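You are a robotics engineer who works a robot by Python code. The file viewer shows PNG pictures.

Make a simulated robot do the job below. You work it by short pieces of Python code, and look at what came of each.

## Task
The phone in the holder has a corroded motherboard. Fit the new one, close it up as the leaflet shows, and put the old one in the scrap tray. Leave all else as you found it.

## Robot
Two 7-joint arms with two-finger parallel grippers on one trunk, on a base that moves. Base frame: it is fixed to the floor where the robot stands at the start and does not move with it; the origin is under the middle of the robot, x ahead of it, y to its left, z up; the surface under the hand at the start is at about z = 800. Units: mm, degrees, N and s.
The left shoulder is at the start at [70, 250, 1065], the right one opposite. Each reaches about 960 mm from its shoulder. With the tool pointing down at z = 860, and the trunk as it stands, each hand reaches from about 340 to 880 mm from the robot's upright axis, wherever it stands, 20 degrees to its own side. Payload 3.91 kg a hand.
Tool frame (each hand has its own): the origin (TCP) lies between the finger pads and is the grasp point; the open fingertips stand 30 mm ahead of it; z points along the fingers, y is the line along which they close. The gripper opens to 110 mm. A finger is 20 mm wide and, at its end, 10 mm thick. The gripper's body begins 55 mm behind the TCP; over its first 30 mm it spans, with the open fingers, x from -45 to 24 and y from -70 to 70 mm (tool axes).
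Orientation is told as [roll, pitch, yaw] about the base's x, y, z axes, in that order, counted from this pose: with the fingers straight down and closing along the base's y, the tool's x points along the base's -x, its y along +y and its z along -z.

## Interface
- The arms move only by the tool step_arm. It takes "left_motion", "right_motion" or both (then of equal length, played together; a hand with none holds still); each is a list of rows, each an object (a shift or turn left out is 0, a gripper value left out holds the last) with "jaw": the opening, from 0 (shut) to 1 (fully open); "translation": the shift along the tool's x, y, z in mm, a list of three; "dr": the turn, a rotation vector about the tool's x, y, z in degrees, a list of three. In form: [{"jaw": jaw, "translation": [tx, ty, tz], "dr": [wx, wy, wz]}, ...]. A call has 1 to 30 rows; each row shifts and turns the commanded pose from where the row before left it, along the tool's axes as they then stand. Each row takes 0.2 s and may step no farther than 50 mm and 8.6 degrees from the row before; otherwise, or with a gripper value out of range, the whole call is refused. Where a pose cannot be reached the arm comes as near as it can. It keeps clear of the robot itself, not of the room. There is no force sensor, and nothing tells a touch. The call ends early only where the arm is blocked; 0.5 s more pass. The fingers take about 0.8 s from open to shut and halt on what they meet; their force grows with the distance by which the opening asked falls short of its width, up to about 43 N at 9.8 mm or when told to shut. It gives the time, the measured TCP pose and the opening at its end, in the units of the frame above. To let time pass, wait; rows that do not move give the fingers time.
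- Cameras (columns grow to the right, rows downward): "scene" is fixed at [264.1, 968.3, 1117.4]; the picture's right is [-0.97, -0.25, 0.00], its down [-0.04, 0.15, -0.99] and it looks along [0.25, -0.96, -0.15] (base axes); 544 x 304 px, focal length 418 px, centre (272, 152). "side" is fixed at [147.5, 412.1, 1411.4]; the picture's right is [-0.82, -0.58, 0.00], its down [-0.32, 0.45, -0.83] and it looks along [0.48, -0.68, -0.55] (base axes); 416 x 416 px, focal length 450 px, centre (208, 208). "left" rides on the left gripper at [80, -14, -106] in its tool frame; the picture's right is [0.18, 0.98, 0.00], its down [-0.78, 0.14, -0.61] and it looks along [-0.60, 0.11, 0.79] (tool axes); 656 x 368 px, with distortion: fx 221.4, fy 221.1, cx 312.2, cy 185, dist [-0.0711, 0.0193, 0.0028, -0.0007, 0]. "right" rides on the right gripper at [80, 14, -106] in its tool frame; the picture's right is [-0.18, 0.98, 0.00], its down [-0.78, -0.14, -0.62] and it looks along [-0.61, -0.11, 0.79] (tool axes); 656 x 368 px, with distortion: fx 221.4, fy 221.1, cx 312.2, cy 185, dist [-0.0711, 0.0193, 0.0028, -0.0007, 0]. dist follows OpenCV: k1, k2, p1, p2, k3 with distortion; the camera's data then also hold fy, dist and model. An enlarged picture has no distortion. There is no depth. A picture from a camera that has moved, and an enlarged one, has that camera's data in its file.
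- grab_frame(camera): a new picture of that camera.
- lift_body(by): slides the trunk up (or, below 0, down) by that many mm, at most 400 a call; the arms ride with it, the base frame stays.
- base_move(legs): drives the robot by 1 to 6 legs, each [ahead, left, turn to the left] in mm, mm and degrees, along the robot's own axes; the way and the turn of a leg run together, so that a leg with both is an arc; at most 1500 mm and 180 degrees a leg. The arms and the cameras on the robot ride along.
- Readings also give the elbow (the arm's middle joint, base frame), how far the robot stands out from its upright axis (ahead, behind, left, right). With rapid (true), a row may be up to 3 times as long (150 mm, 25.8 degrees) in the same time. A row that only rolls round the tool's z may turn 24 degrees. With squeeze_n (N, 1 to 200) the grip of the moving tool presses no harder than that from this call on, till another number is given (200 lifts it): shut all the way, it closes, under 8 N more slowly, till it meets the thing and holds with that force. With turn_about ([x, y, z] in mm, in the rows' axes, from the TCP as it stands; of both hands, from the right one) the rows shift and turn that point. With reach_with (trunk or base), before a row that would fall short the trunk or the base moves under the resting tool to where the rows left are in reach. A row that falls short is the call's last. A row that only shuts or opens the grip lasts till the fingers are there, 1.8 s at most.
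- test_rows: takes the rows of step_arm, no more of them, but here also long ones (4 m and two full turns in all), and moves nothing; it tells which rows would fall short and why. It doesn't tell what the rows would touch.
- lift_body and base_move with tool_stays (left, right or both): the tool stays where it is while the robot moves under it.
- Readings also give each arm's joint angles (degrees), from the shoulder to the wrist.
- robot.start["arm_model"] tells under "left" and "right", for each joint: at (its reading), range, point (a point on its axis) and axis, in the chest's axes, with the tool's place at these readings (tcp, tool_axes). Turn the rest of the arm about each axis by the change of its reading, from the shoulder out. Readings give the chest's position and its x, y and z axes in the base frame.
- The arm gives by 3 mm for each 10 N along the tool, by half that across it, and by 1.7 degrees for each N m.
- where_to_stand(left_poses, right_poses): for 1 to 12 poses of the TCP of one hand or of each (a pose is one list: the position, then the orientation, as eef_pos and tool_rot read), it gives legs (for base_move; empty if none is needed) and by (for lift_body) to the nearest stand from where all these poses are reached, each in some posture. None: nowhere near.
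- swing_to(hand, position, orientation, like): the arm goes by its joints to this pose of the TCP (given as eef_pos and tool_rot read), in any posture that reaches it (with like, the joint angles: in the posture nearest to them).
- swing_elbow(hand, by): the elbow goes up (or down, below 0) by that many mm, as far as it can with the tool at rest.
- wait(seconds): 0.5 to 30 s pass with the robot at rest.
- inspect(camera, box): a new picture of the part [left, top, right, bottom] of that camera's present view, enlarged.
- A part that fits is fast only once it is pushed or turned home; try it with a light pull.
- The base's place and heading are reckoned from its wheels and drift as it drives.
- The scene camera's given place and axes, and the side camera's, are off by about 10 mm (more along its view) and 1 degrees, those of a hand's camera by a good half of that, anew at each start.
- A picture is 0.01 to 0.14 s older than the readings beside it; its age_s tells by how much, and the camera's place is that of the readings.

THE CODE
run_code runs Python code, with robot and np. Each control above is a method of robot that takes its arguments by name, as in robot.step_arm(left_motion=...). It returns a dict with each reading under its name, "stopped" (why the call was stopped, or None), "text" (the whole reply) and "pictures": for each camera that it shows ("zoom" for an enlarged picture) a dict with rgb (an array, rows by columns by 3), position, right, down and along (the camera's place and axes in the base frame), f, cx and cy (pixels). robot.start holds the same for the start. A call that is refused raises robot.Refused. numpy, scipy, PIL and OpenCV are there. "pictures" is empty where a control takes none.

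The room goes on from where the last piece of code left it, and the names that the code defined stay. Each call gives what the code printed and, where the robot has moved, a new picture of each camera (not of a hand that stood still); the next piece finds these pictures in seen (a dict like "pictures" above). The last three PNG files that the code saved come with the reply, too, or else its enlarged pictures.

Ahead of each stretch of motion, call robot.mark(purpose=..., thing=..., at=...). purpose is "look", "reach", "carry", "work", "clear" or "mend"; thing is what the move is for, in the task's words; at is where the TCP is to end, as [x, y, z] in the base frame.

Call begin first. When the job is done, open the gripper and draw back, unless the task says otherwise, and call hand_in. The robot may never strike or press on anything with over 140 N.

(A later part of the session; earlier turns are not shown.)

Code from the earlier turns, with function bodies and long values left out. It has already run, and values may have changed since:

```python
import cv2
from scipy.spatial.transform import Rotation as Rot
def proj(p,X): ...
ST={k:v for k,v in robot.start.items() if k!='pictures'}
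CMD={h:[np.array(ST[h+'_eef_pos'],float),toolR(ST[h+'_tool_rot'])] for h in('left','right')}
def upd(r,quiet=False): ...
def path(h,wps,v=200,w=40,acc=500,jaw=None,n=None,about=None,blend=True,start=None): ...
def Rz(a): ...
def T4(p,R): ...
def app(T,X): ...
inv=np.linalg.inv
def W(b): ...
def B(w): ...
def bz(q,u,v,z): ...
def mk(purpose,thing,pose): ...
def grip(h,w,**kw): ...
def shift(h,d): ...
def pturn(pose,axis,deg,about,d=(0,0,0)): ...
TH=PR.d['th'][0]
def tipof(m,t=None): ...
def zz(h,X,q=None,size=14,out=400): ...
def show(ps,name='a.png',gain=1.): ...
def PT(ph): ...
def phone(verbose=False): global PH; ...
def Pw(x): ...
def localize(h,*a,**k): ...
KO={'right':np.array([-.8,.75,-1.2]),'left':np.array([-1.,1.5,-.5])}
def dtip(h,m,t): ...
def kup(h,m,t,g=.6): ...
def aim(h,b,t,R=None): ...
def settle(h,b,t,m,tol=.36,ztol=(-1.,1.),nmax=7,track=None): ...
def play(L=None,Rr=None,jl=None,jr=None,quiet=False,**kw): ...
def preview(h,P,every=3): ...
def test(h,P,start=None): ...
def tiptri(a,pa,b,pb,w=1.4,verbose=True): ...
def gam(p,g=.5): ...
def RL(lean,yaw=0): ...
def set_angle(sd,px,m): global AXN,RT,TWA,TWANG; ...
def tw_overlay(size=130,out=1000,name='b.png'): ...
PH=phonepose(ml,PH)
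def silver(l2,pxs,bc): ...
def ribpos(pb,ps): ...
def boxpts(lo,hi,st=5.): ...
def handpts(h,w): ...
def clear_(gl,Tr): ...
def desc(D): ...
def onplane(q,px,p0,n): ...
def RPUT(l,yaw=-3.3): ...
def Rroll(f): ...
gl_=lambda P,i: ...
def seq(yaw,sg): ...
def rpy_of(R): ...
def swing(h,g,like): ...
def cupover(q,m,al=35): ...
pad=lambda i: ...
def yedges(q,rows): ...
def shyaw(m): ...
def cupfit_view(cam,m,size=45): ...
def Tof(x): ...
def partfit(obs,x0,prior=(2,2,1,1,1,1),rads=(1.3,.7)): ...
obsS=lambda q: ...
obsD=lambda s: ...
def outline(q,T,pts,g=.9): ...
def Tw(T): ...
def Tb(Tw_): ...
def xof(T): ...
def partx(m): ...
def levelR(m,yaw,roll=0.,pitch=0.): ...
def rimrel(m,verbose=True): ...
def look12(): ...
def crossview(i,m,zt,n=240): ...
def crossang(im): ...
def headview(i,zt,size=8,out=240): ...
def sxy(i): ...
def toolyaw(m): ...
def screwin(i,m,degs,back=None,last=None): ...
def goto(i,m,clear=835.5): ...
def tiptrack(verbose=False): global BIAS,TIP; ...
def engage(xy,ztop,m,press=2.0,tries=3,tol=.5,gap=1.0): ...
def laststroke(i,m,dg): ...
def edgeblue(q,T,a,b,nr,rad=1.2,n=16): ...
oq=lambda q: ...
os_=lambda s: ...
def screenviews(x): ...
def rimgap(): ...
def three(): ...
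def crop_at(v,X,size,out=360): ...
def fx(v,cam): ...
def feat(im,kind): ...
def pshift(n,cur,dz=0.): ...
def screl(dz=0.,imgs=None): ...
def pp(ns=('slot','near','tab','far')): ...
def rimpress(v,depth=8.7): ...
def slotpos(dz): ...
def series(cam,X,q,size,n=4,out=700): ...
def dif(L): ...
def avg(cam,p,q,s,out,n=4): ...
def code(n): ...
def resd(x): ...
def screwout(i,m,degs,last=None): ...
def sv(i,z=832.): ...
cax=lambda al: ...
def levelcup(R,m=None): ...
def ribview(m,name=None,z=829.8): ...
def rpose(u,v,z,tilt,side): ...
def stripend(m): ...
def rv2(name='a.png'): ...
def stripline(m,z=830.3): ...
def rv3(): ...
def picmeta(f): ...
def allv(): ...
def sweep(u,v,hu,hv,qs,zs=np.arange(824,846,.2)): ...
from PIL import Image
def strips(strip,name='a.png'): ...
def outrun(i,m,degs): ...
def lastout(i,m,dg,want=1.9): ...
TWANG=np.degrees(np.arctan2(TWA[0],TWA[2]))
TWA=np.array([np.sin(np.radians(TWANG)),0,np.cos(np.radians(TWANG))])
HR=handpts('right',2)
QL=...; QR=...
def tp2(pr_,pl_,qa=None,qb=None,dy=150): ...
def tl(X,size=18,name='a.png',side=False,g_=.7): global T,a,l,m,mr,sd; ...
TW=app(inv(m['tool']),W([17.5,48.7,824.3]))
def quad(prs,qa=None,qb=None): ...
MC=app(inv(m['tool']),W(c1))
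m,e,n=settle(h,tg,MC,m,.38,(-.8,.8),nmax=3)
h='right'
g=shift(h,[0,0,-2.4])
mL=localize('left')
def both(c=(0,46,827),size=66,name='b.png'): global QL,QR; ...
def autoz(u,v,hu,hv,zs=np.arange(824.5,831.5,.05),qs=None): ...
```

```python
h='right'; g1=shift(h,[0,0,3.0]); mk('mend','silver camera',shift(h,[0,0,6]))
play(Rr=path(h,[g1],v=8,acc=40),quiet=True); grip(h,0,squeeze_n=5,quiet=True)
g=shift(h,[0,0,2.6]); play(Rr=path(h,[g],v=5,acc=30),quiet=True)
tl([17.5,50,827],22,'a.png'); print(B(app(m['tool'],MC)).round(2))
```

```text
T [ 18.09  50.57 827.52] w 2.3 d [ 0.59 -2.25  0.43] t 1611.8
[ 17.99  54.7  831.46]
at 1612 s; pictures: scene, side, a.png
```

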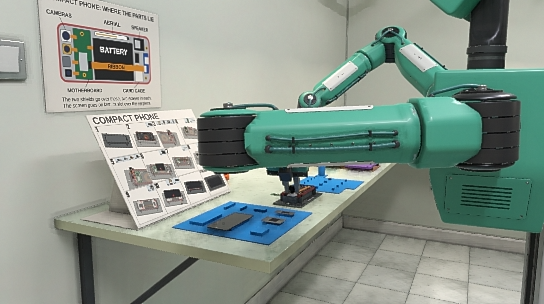

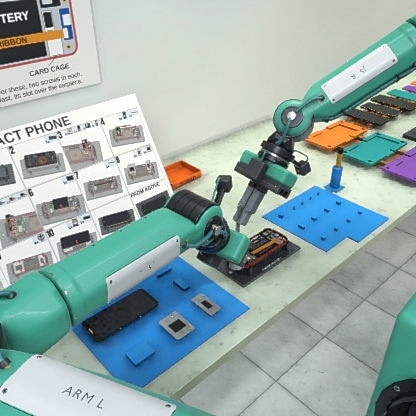

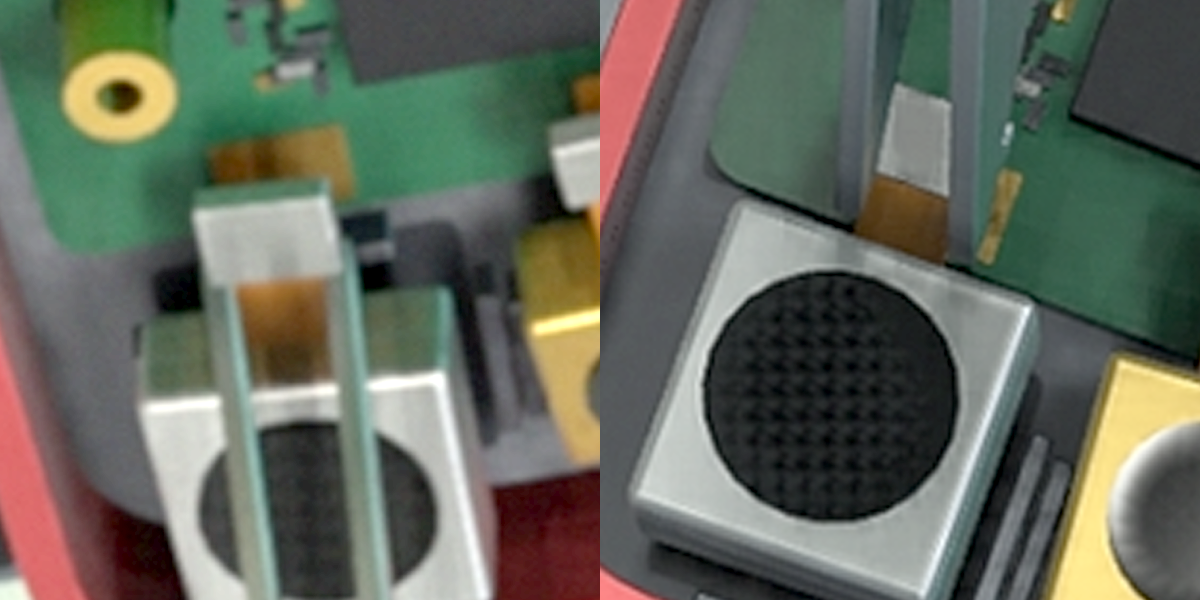

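```python
h='right'; grip(h,0,squeeze_n=200,quiet=True); m=localize(h,verbose=False); kup(h,m,MC,.8)
tg=Pw([17.3,56.05,830]); tg[2]=830.9
m,e,n=settle(h,tg,MC,m,.4,(-.9,.9),nmax=3); print(e.round(2),n)
tg[2]=828.9; kup(h,m,MC,.5); g=aim(h,tg,MC); mk('mend','silver camera',g); play(Rr=path(h,[g],v=6,acc=40),quiet=True)
m=localize(h,verbose=False); c=B(app(m['tool'],MC)); print(c.round(2))
if c[2]<829.6:
    grip(h,3.0,quiet=True)
tl([17.5,50,827],22,'a.png')
```

```text
right loc n 12 3 23 med 0.07 0.16 0.2 sd 0.08 B [ 12.38  27.96 925.93] -cmd [ 0.65 -1.53 -0.58] [-0.51  0.08  0.18]
[ 0.15 -0.37 -0.16] 3
[ 17.44  55.87 829.6 ]
T [ 17.54  51.74 825.66] w 1.2 d [ 0.45 -2.04  0.51] t 1616.3
at 1616 s; pictures: scene, side, a.png
```

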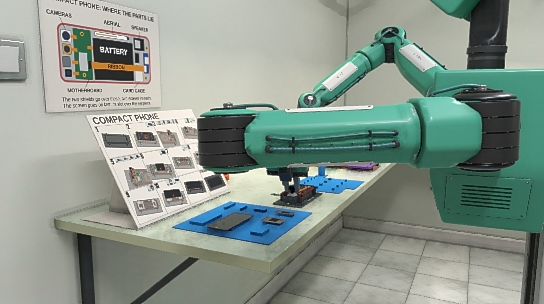

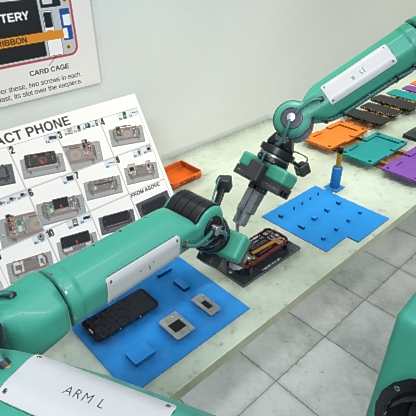

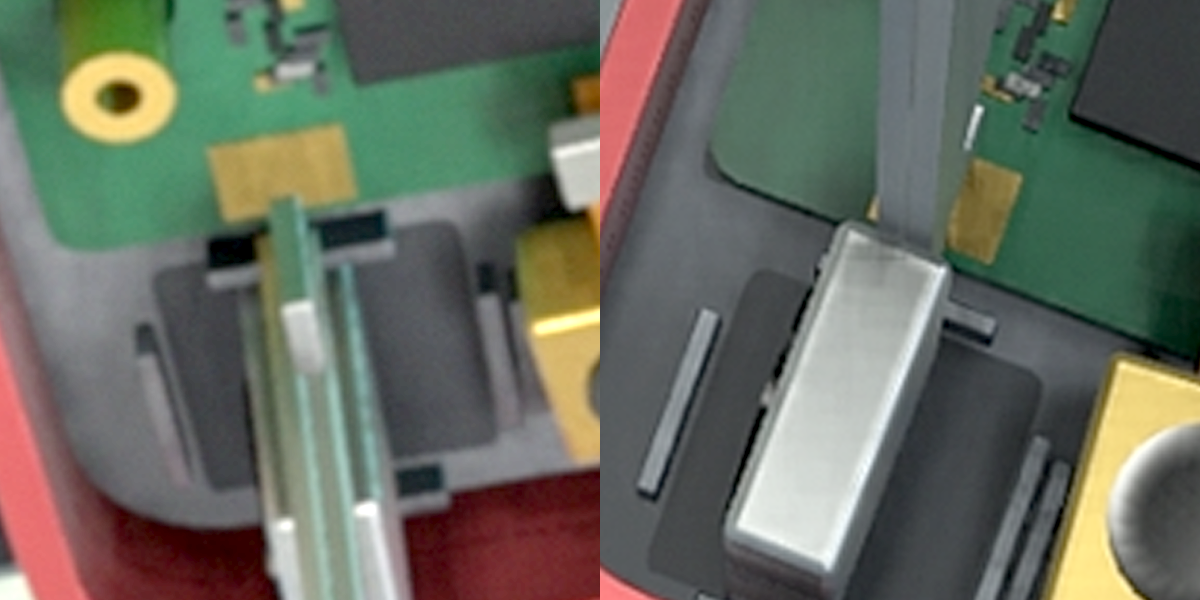

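```python
h='right'; sd=avg('side',[17.5,53,831],None,24,600,3); sc=avg('scene',[17.5,53,832],None,26,600,4); a=zz('right',[17.5,53,831],m,26,600); l=zz('left',[17.5,53,831],mL,24,600)
Image.fromarray(np.concatenate([np.concatenate([gam(a,.7),gam(l,.7)],1),np.concatenate([gam(sd,.7),gam(sc,.7)],1)])).save('a.png')
T0=B(app(m['tool'],TW)); 
for ph in (50,58):
    g=pturn(tuple(CMD[h]),[0,-1,0],ph,TW-[0,0,0],[0,0,6]); P=path(h,[g],w=25,about=TW); print(ph,len(P)); preview(h,P,4); print(clear_(tuple(CMD['left']),T4(*g)),min(B(x)[2] for x in np.vstack([HR['body'],HR['cam'],HR['fing']])@g[1].T+g[0]))
```

```text
50 12
right hand would fall short: row 12 (row 12: joint 4 at its end (1 is at the shoulder); short by 3.0 mm and 1.0 degrees; the last pose is in reach with the trunk moved by 50.0 mm; with reach_with the robot looks for a place from which the rows are in reach)
[-45. 141.  31. 115. -25.  28. 112.] 0.0 [ 10.  29. 925.] [[-200.0, -323.0, 1280.0], [-2.0, -85.0, 1076.0]]
[-36. 145.  21. 129. -32.   1. 109.] 0.0 [-22.  29. 920.] [[-224.0, -307.0, 1320.0], [-82.0, -85.0, 1059.0]]
[-39. 147.  15. 141. -24. -30.  85.] 0.0 [-51.  29. 903.] [[-208.0, -293.0, 1316.0], [-155.0, -85.0, 1014.0]]
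[(12, 'fing', 'tw'), (21, 'fing', 'fing'), (51, 'body', 'tw')] 853.1333961683504
58 14
right hand would fall short: row 12, 13 (row 12: joint 4 at its end (1 is at the shoulder); short by 9.0 mm and 5.0 degrees; the last pose is in reach with the trunk moved by 50.0 mm; with reach_with the robot looks for a place from which the rows are in reach)
[-45. 141.  31. 115. -24.  28. 112.] 0.0 [ 10.  29. 925.] [[-200.0, -323.0, 1279.0], [-2.0, -85.0, 1076.0]]
[-37. 144.  21. 129. -32.   3. 109.] 0.0 [-21.  29. 920.] [[-224.0, -308.0, 1318.0], [-79.0, -85.0, 1060.0]]
[-39. 147.  15. 140. -24. -28.  86.] 0.0 [-49.  29. 904.] [[-210.0, -293.0, 1318.0], [-151.0, -85.0, 1017.0]]
[-54. 138.  20. 144. -29. -50.  63.] 5.4 [-69.  29. 882.] [[-176.0, -339.0, 1227.0], [-194.0, -88.0, 955.0]]
[(10, 'fing', 'tw'), (21, 'fing', 'fing'), (58, 'body', 'tw')] 832.5748484845208
at 1616 s; pictures: scene, side, a.png
```

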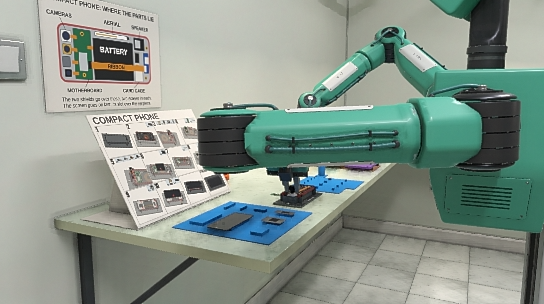

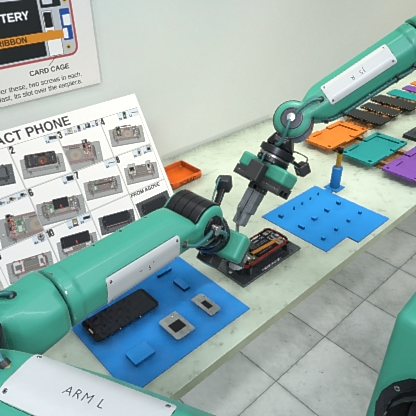

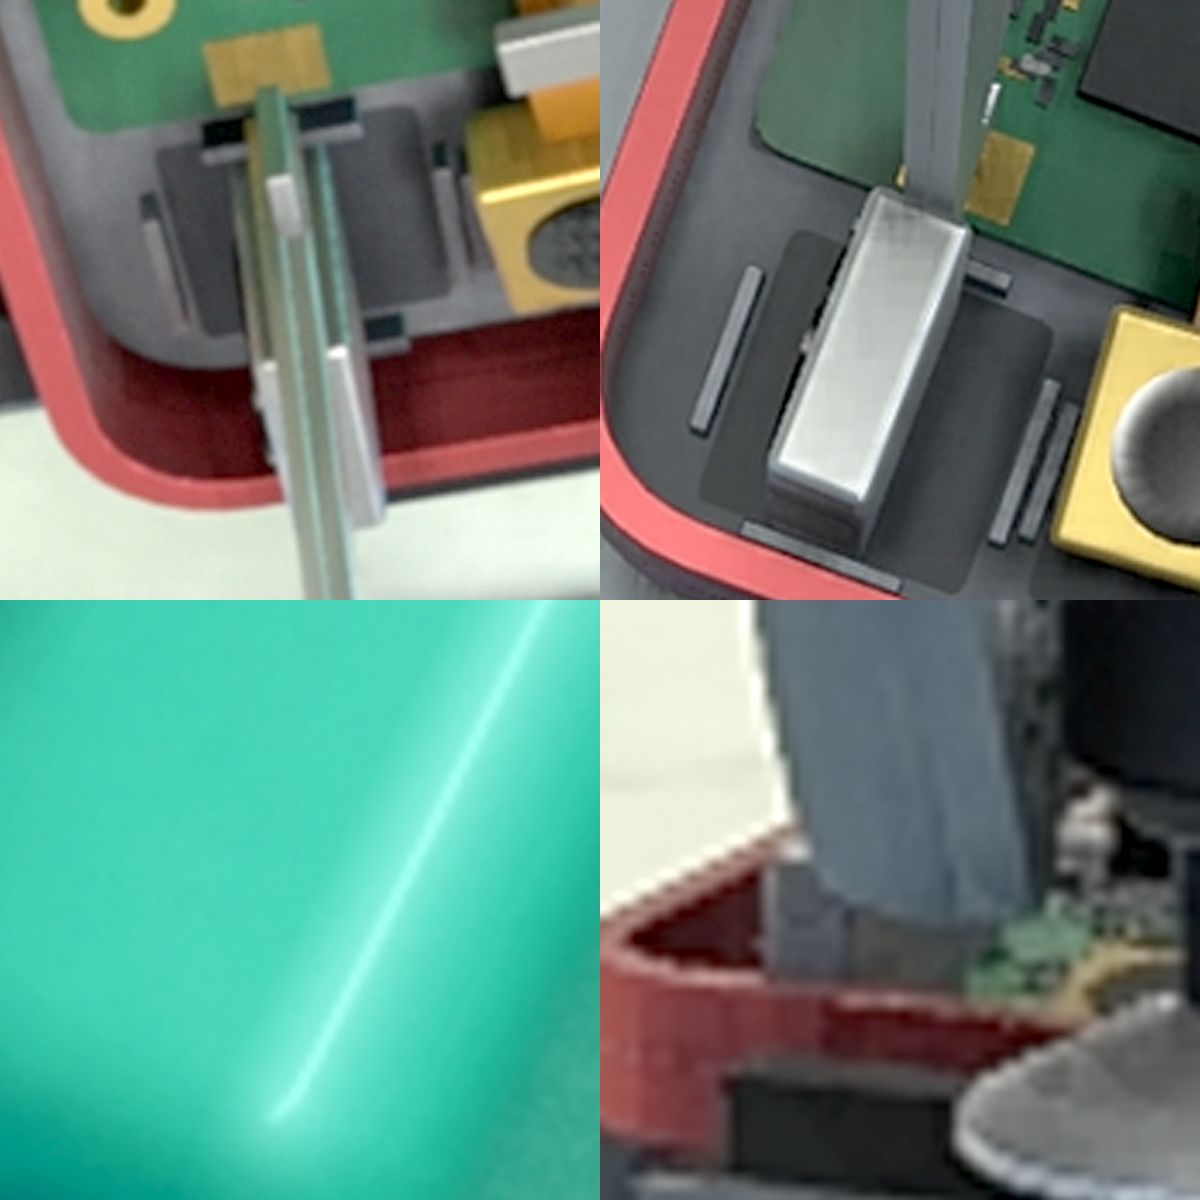

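```python
h='right'; c2,R2=quad([((258,365),(876,188)),((348,347),(972,227)),((386,520),(861,503)),((297,535),(768,462))])
cs=np.array([bz(l,x-600,y,835.85) for x,y in [(876,188),(972,227),(861,503),(768,462)]]); print(cs.round(2))
PV=app(inv(m['tool']),W([cs[1:3,0].mean(),cs[:,1].mean(),824.55])); KO[h]=dtip(h,m,PV)-[0,0,.9]; print(KO[h].round(2))
pk=Pw([17.3,56.15,830]); print(pk.round(2))
Rr_=Rot.from_rotvec(Rz(TH)@np.radians([0,-42,0])).as_matrix()@CMD[h][1]
g1=shift(h,[0,0,4.5]); g=aim(h,[pk[0]+5.1,pk[1],827.6],PV,Rr_); P=path(h,[g1],v=12,acc=60); P+=path(h,[g],v=15,w=22,acc=60,about=PV,start=g1)
print([B(p+R@PV).round(1).tolist() for p,R in P])
if test(h,P):
    mk('mend','silver camera',g); play(Rr=P,quiet=True); tl([18,53,829],30); print(B(app(m['tool'],PV)).round(2))
```

```text
centre [ 17.48  56.29 835.84] size 3.94 11.56 rot [-1.1 -2.2 -1.5]
[[ 19.38  50.46 835.88]
 [ 15.41  50.52 835.88]
 [ 15.8   62.2  835.88]
 [ 19.68  61.99 835.88]]
[ 0.44 -2.06 -0.43]
[ 17.57  55.91 830.  ]
[[15.2, 58.3, 825.2], [15.2, 58.3, 827.5], [15.2, 58.3, 828.6], [15.5, 58.3, 828.6], [16.2, 58.3, 828.5], [16.9, 58.3, 828.4], [17.6, 58.2, 828.4], [18.3, 58.2, 828.3], [19.1, 58.1, 828.3], [19.8, 58.1, 828.2], [20.5, 58.1, 828.2], [21.2, 58.0, 828.1], [21.9, 58.0, 828.1], [22.2, 58.0, 828.0]]
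every row is in reach
T [ 22.67  52.19 829.59] w 1.2 d [-0.28 -1.21 -0.53] t 1619.7
[ 21.96  56.76 827.5 ]
at 1620 s; pictures: scene, right, side, a.png
```

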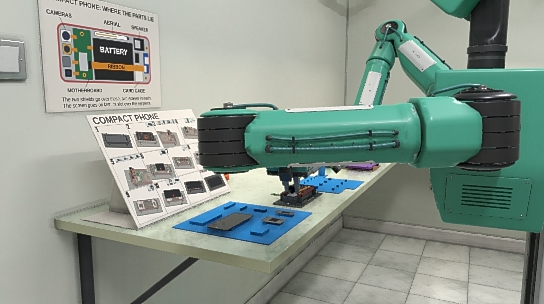

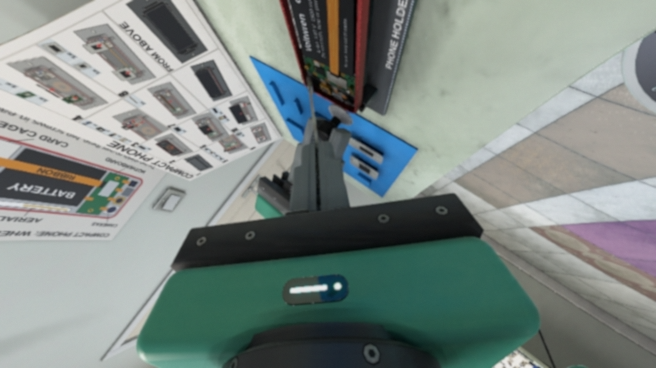

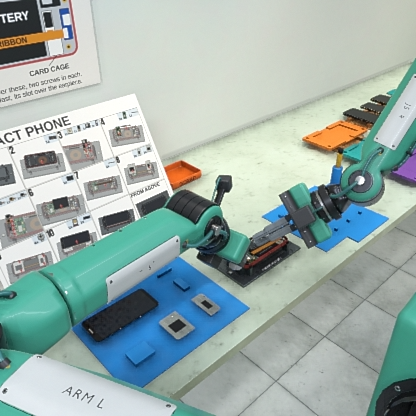

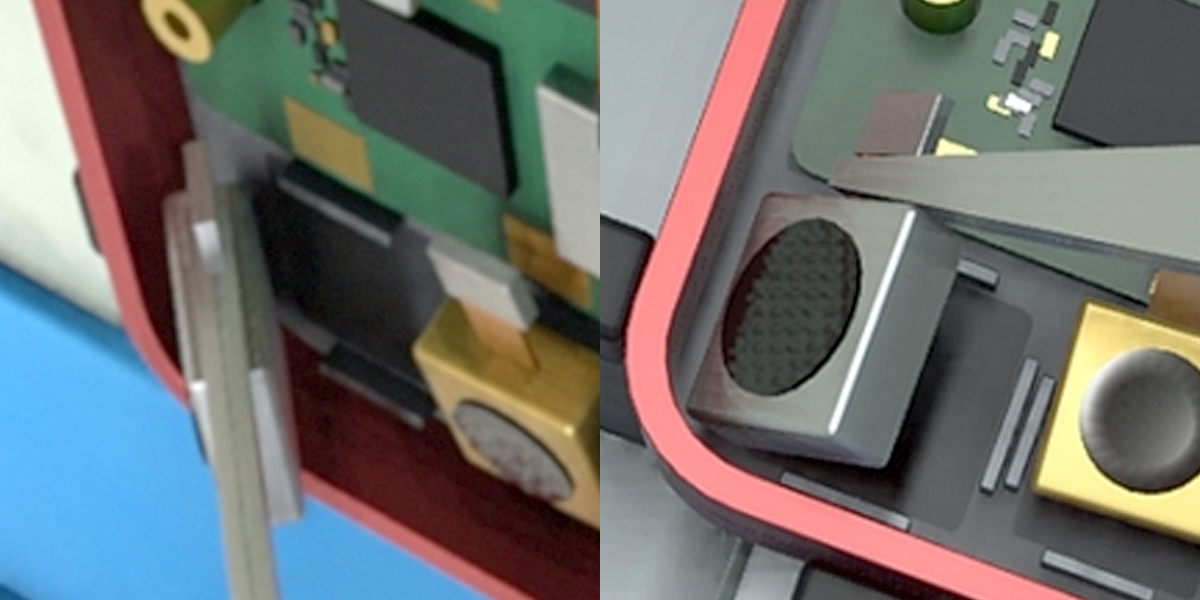

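```python
h='right'; kup(h,m,PV,.9); tg=np.array([22.55,55.95,826.6])
g=aim(h,tg,PV); mk('mend','silver camera',aim(h,[22.55,55.95,824.6],PV)); play(Rr=[g],quiet=True); m=localize(h,verbose=False)
m,e,n=settle(h,tg,PV,m,.35,(-.9,.9),nmax=2); print(e.round(2),n); kup(h,m,PV,.5)
tg[2]=824.5; play(Rr=path(h,[aim(h,tg,PV)],v=5,acc=30),quiet=True); tl([18,53,829],30,'b.png'); c=B(app(m['tool'],PV)); print(c.round(2))
if c[2]<825.5 and np.hypot(*(c[:2]-tg[:2]))<.9:
    grip(h,3.0,quiet=True); tl([18,53,829],30,'a.png')
```

```text
[ 0.2  -0.12  0.72] 1
T [ 23.38  51.17 827.29] w 1.2 d [-0.03 -1.18 -0.19] t 1621.8
[ 22.67  55.74 825.2 ]
T [ 23.61  50.85 827.25] w 3.7 d [ 0.19 -1.49 -0.23] t 1622.9
at 1623 s; pictures: scene, side, b.png, a.png
```

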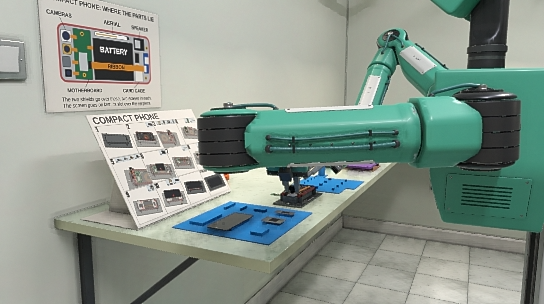

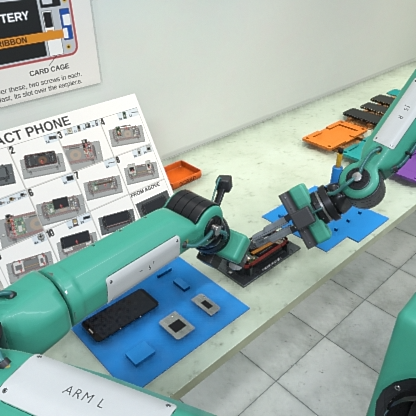

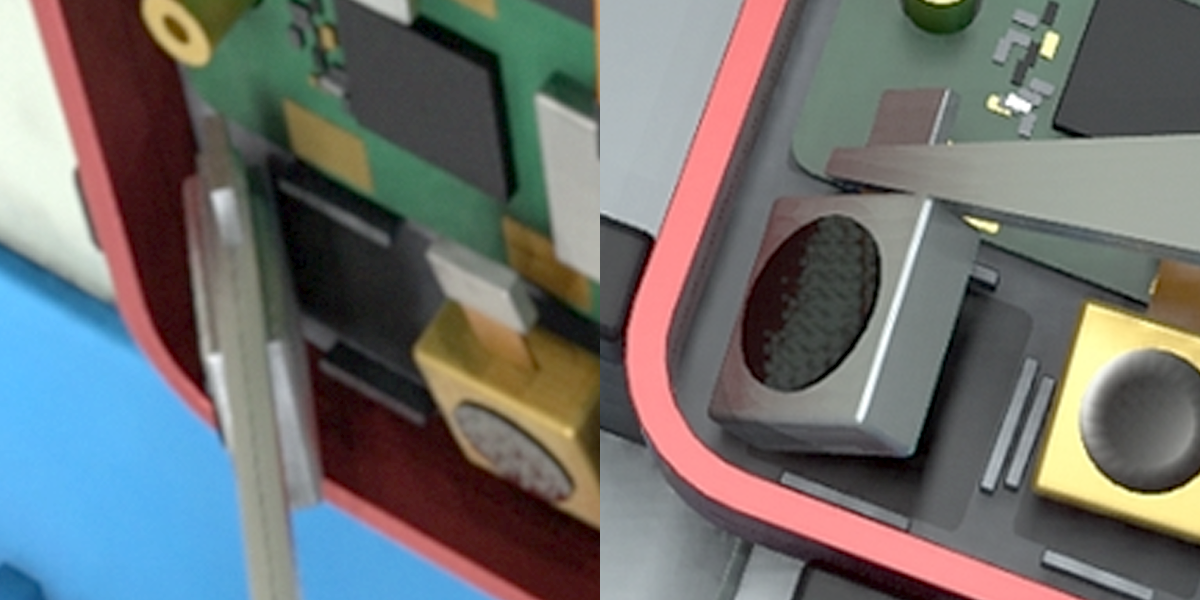

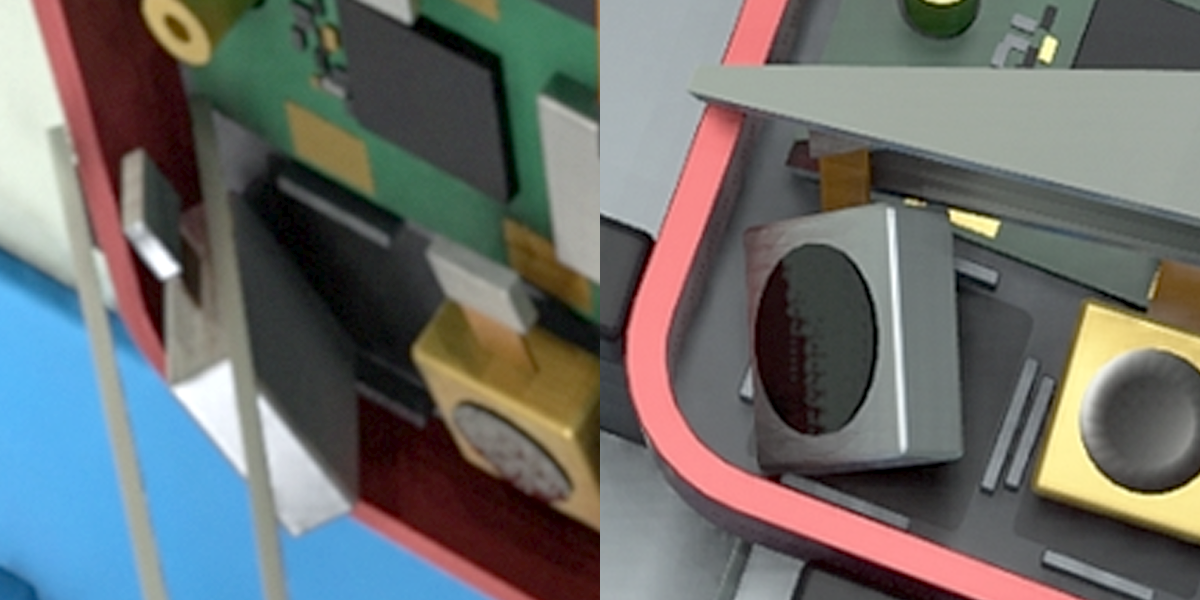

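```python
h='right'; g1=shift(h,[-6,0,1.6]); g2=shift(h,[-13,0,9]); mk('mend','silver camera',g2)
P=path(h,[g1,g2],v=12,acc=60); play(Rr=P,quiet=True)
tl([15,53,829],36,'a.png')
```

```text
T [ 10.67  50.77 835.91] w 3.0 d [ 0.25 -1.57 -0.53] t 1624.7
at 1625 s; pictures: scene, right, side, a.png
```

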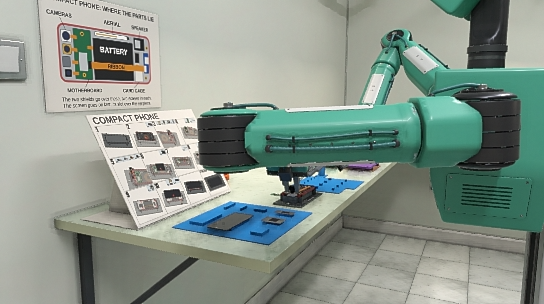

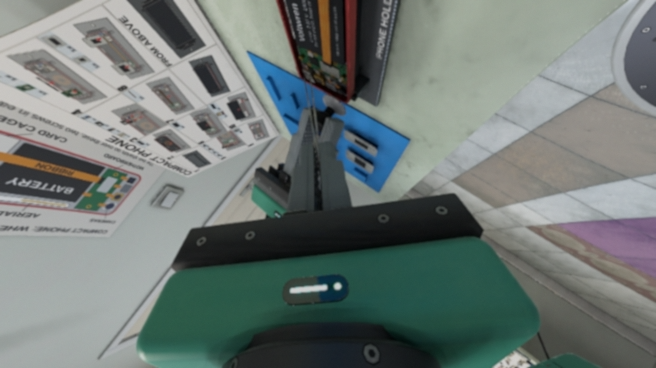

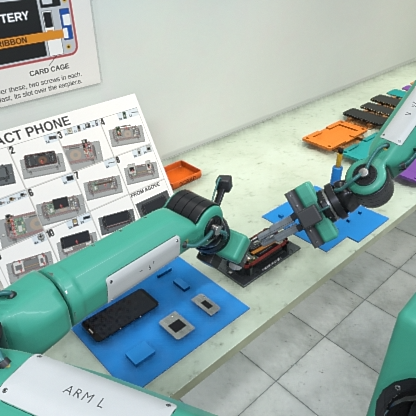

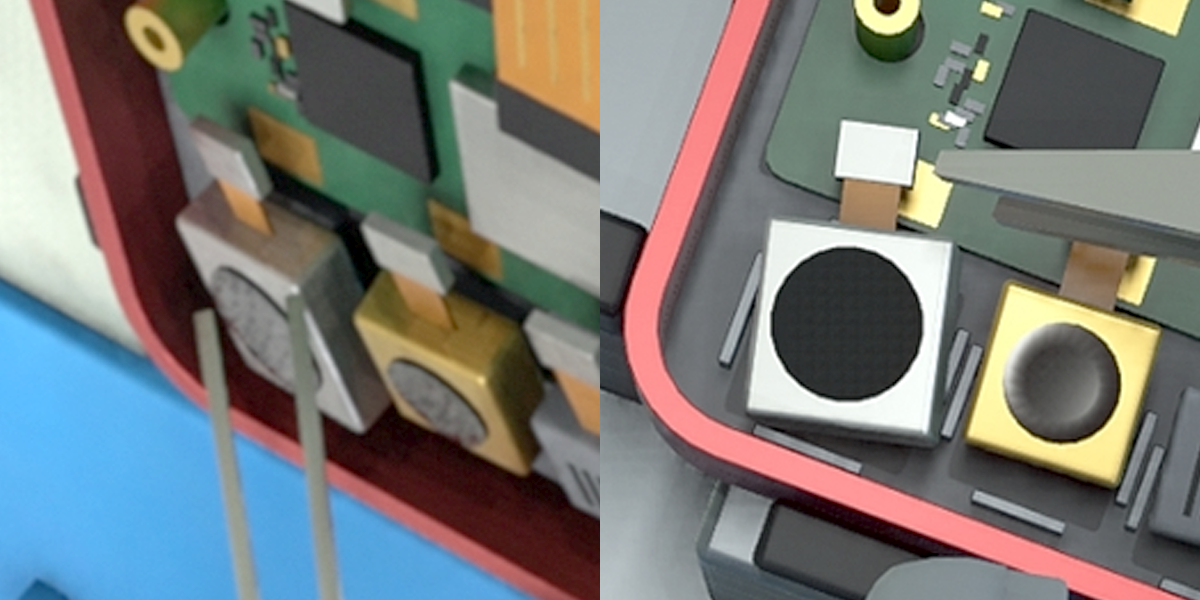

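```python
h='right'; grip(h,0,squeeze_n=200,quiet=True)
TW=np.array([45.5,-.1,93.5])   # rough, after the slips
KO[h]=np.array([.3,-1.5,-.2]); RT=RL(TWANG+2.2); g=aim(h,[-5,36,835],TW,RT); mk('mend','new motherboard',g)
P=path(h,[shift(h,[-2,-2,5]),g],v=25,w=26,acc=80,about=TW)
if test(h,P):
    play(Rr=P,quiet=True); m=localize(h); T=B(app(m['tool'],TW)); print(T.round(2))
    a=zz('right',T,m,14,600); l=zz('left',T,mL,14,600); show([gam(a,.7),gam(l,.7)],'a.png'); mr=m; sd=tw_overlay(140,800,'b.png')
```

```text
every row is in reach
right loc n 12 3 30 med 0.06 0.2 0.17 sd 0.08 B [ -5.07  15.95 937.06] -cmd [ 0.38 -0.7   0.  ] [-0.38 -0.05  0.41]
[ -4.99  36.09 835.04]
at 1628 s; pictures: scene, right, side, a.png, b.png
```

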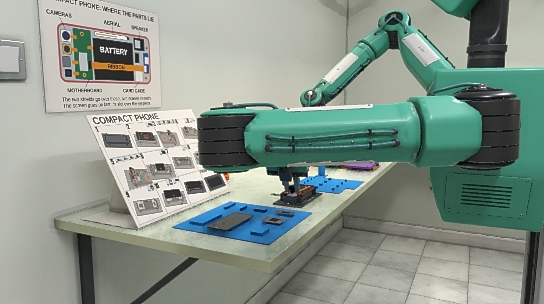

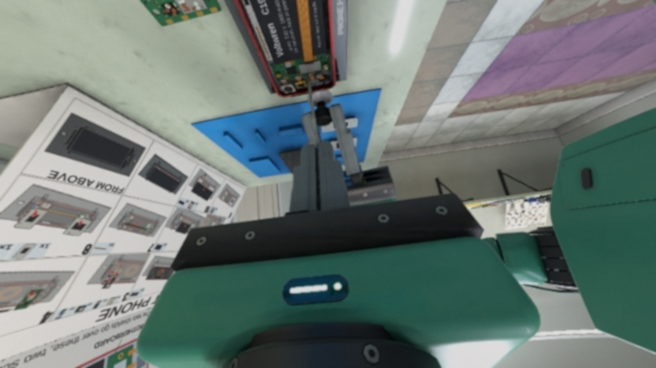

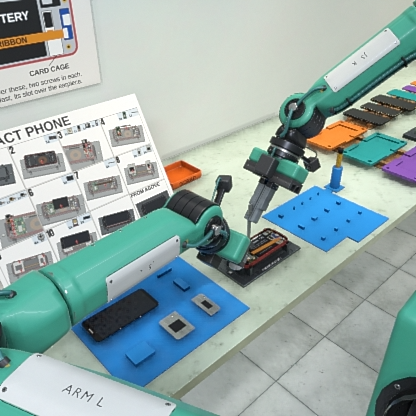

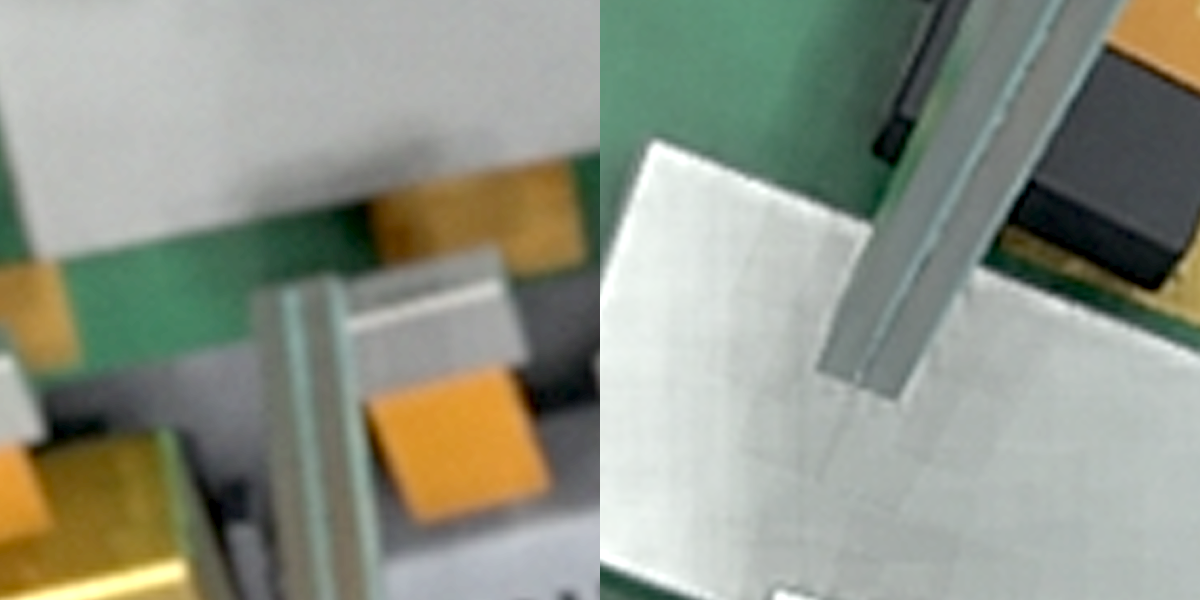

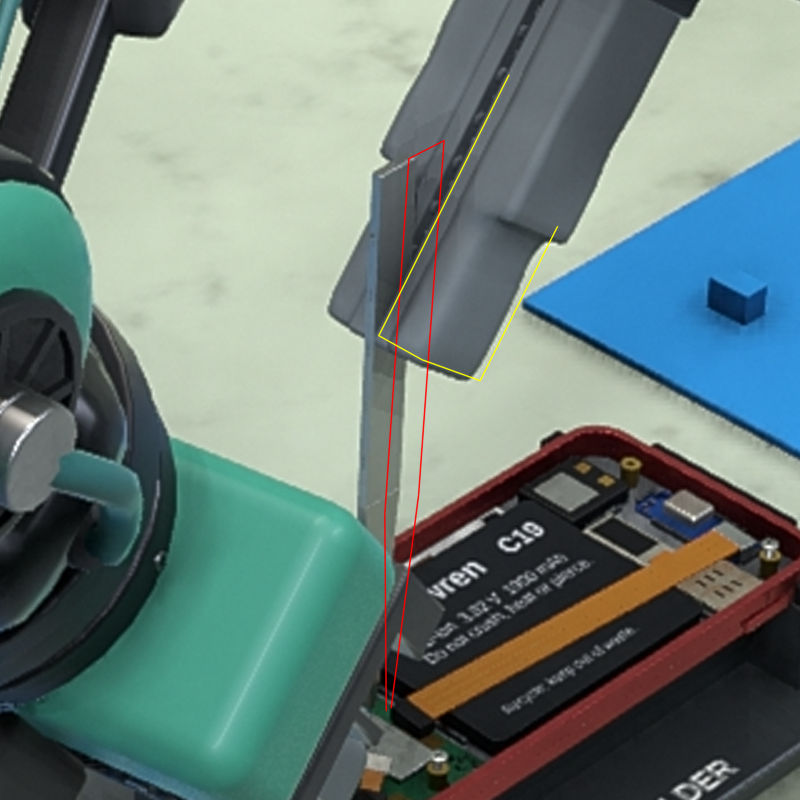

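```python
h='right'; t1=tiptri(a,(292,285),l,(258,384),w=1.3); TW=app(inv(m['tool']),W(t1)); print(TW.round(2)); set_angle(sd,(377,173),m)
HR['tw']=np.array([TW-k*TWA for k in range(0,118,2)])
kup(h,m,TW,1.); RT=RL(TWANG+.4); c=Pw([-3,36.6,830])
g0=aim(h,[c[0],c[1],828.2],TW,RT); mk('mend','new motherboard',aim(h,[c[0],c[1],826.9],TW,RT))
play(Rr=path(h,[g0],v=14,w=10,acc=60,about=TW),quiet=True); m=localize(h,verbose=False); print(tipof(m,TW).round(2)); kup(h,m,TW,.8)
g=aim(h,[c[0],c[1],826.9-4.6],TW); play(Rr=path(h,[g],v=6,acc=40)+[g],quiet=True)
tl([c[0],c[1],827],16,'a.png'); print(KO[h].round(2))
```

```text
B [ -4.78  37.32 834.06] miss [0.03, 0.03]
[45.12 -0.31 95.03]
heel [-31.4   0.    4.3] L 118.7 angle 38.0 s 26.5 axis x -5.7
[ -2.74  36.01 828.48]
T [ -2.83  36.08 826.74] w 0.8 d [ 0.17 -1.87  4.57] t 1630.8
[ 0.27 -1.61  0.1 ]
at 1631 s; pictures: scene, right, side, a.png
```

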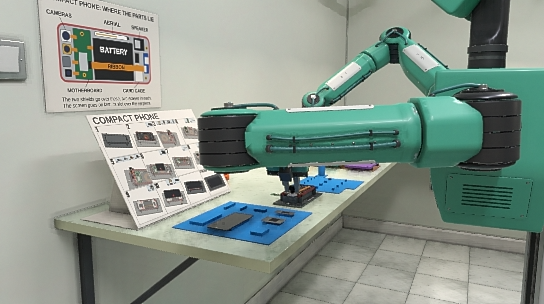

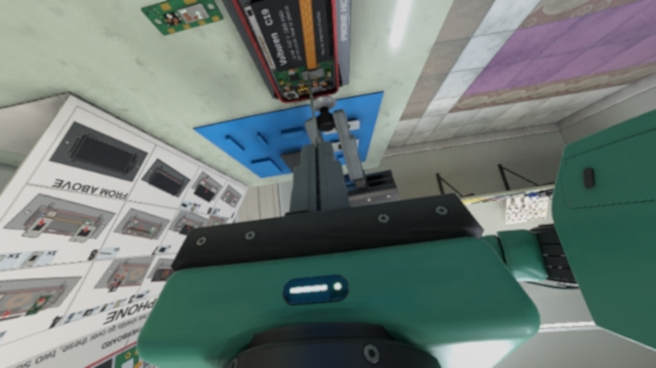

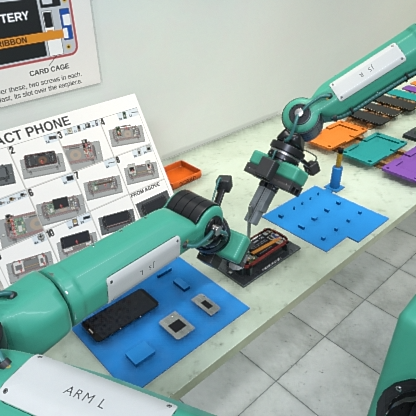

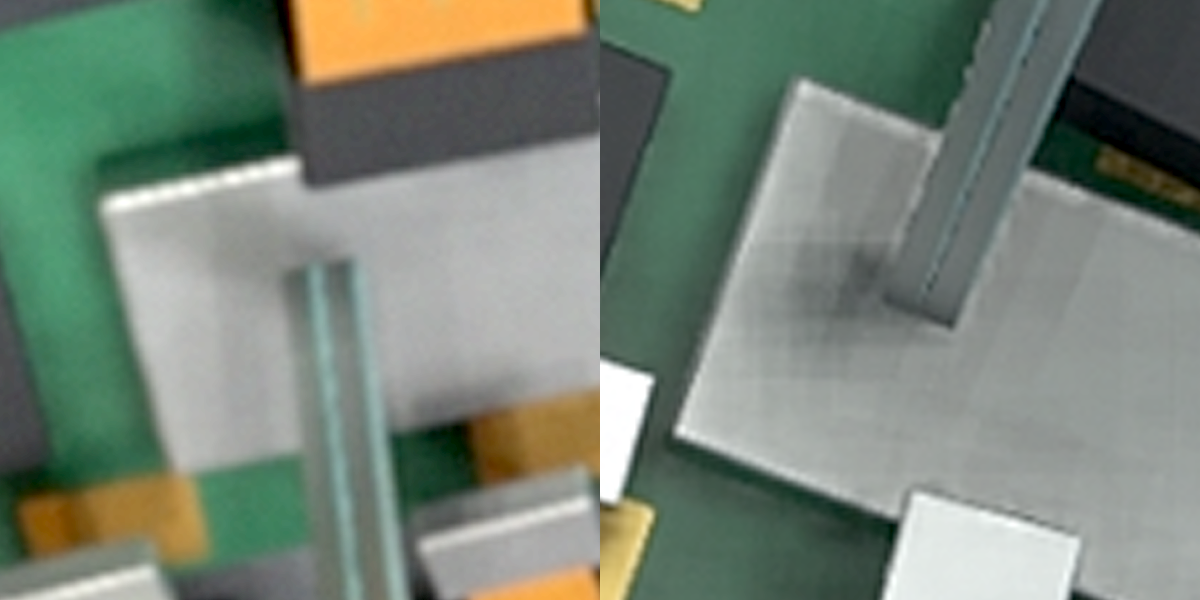

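```python
h='right'; BD0=zz('left',Pw([0,36.6,826]),mL,56,1100)
g=aim(h,[-3,33,833],TW); mk('mend','camera modules',g); play(Rr=path(h,[shift(h,[0,0,5]),g],v=14,acc=60),quiet=True)
m=localize(h,verbose=False); mL=localize('left'); phone(True)
def prect(q,u0,u1,v0,v1,z,sc):
    "picture laid flat in the phone's own axes: u to the left, v downward"
    us=u1-(np.arange(int((u1-u0)*sc))+.5)/sc; vs=v0+(np.arange(int((v1-v0)*sc))+.5)/sc; U,V_=np.meshgrid(us,vs)
    X=np.stack([U.ravel(),V_.ravel(),np.full(U.size,z)],1); Tp=PT(PH); uv=proj(q,X@Tp[:3,:3].T+Tp[:3,3]).astype(np.float32)
    return cv2.remap(q['rgb'],uv[:,0].reshape(U.shape),uv[:,1].reshape(U.shape),cv2.INTER_CUBIC)
def grid(im,u0,u1,v0,v1,sc,st=5):
    im=im.copy()
    for u in range(int(np.ceil(u0/st))*st,int(u1)+1,st):
        x=int((u1-u)*sc); cv2.line(im,(x,0),(x,10),(255,0,0),1); cv2.putText(im,str(u),(x-10,22),0,.4,(255,0,0))
        for v in range(int(np.ceil(v0/st))*st,int(v1)+1,st): cv2.circle(im,(x,int((v-v0)*sc)),1,(255,0,0),-1)
    for v in range(int(np.ceil(v0/st))*st,int(v1)+1,st): cv2.putText(im,str(v),(2,int((v-v0)*sc)+4),0,.4,(255,0,0))
    return im
QL=avg('left',Pw([0,48,827]),mL,70,1300,2); QR=avg('right',Pw([0,48,827]),m,70,1100,2)
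Image.fromarray(np.concatenate([grid(gam(dict(rgb=prect(QL,-30,30,36,66,z,25)),.6),-30,30,36,66,25) for z in (825.7,829.3)])).save('a.png')
Image.fromarray(gam(QR,.7)[330:900]).save('b.png')
```

```text
left loc n 7 3 38 med 0.06 0.14 0.08 sd 0.08 B [-14.77  93.43 870.67] -cmd [1.55 2.93 1.09] [-0.19  0.21  0.38]
 phone [ 0.29 -0.26 -0.09] [('of', 12, np.float64(-0.12)), ('or', 30, np.float64(-0.01)), ('in', 26, np.float64(0.02))]
at 1632 s; pictures: scene, right, side, a.png, b.png
```

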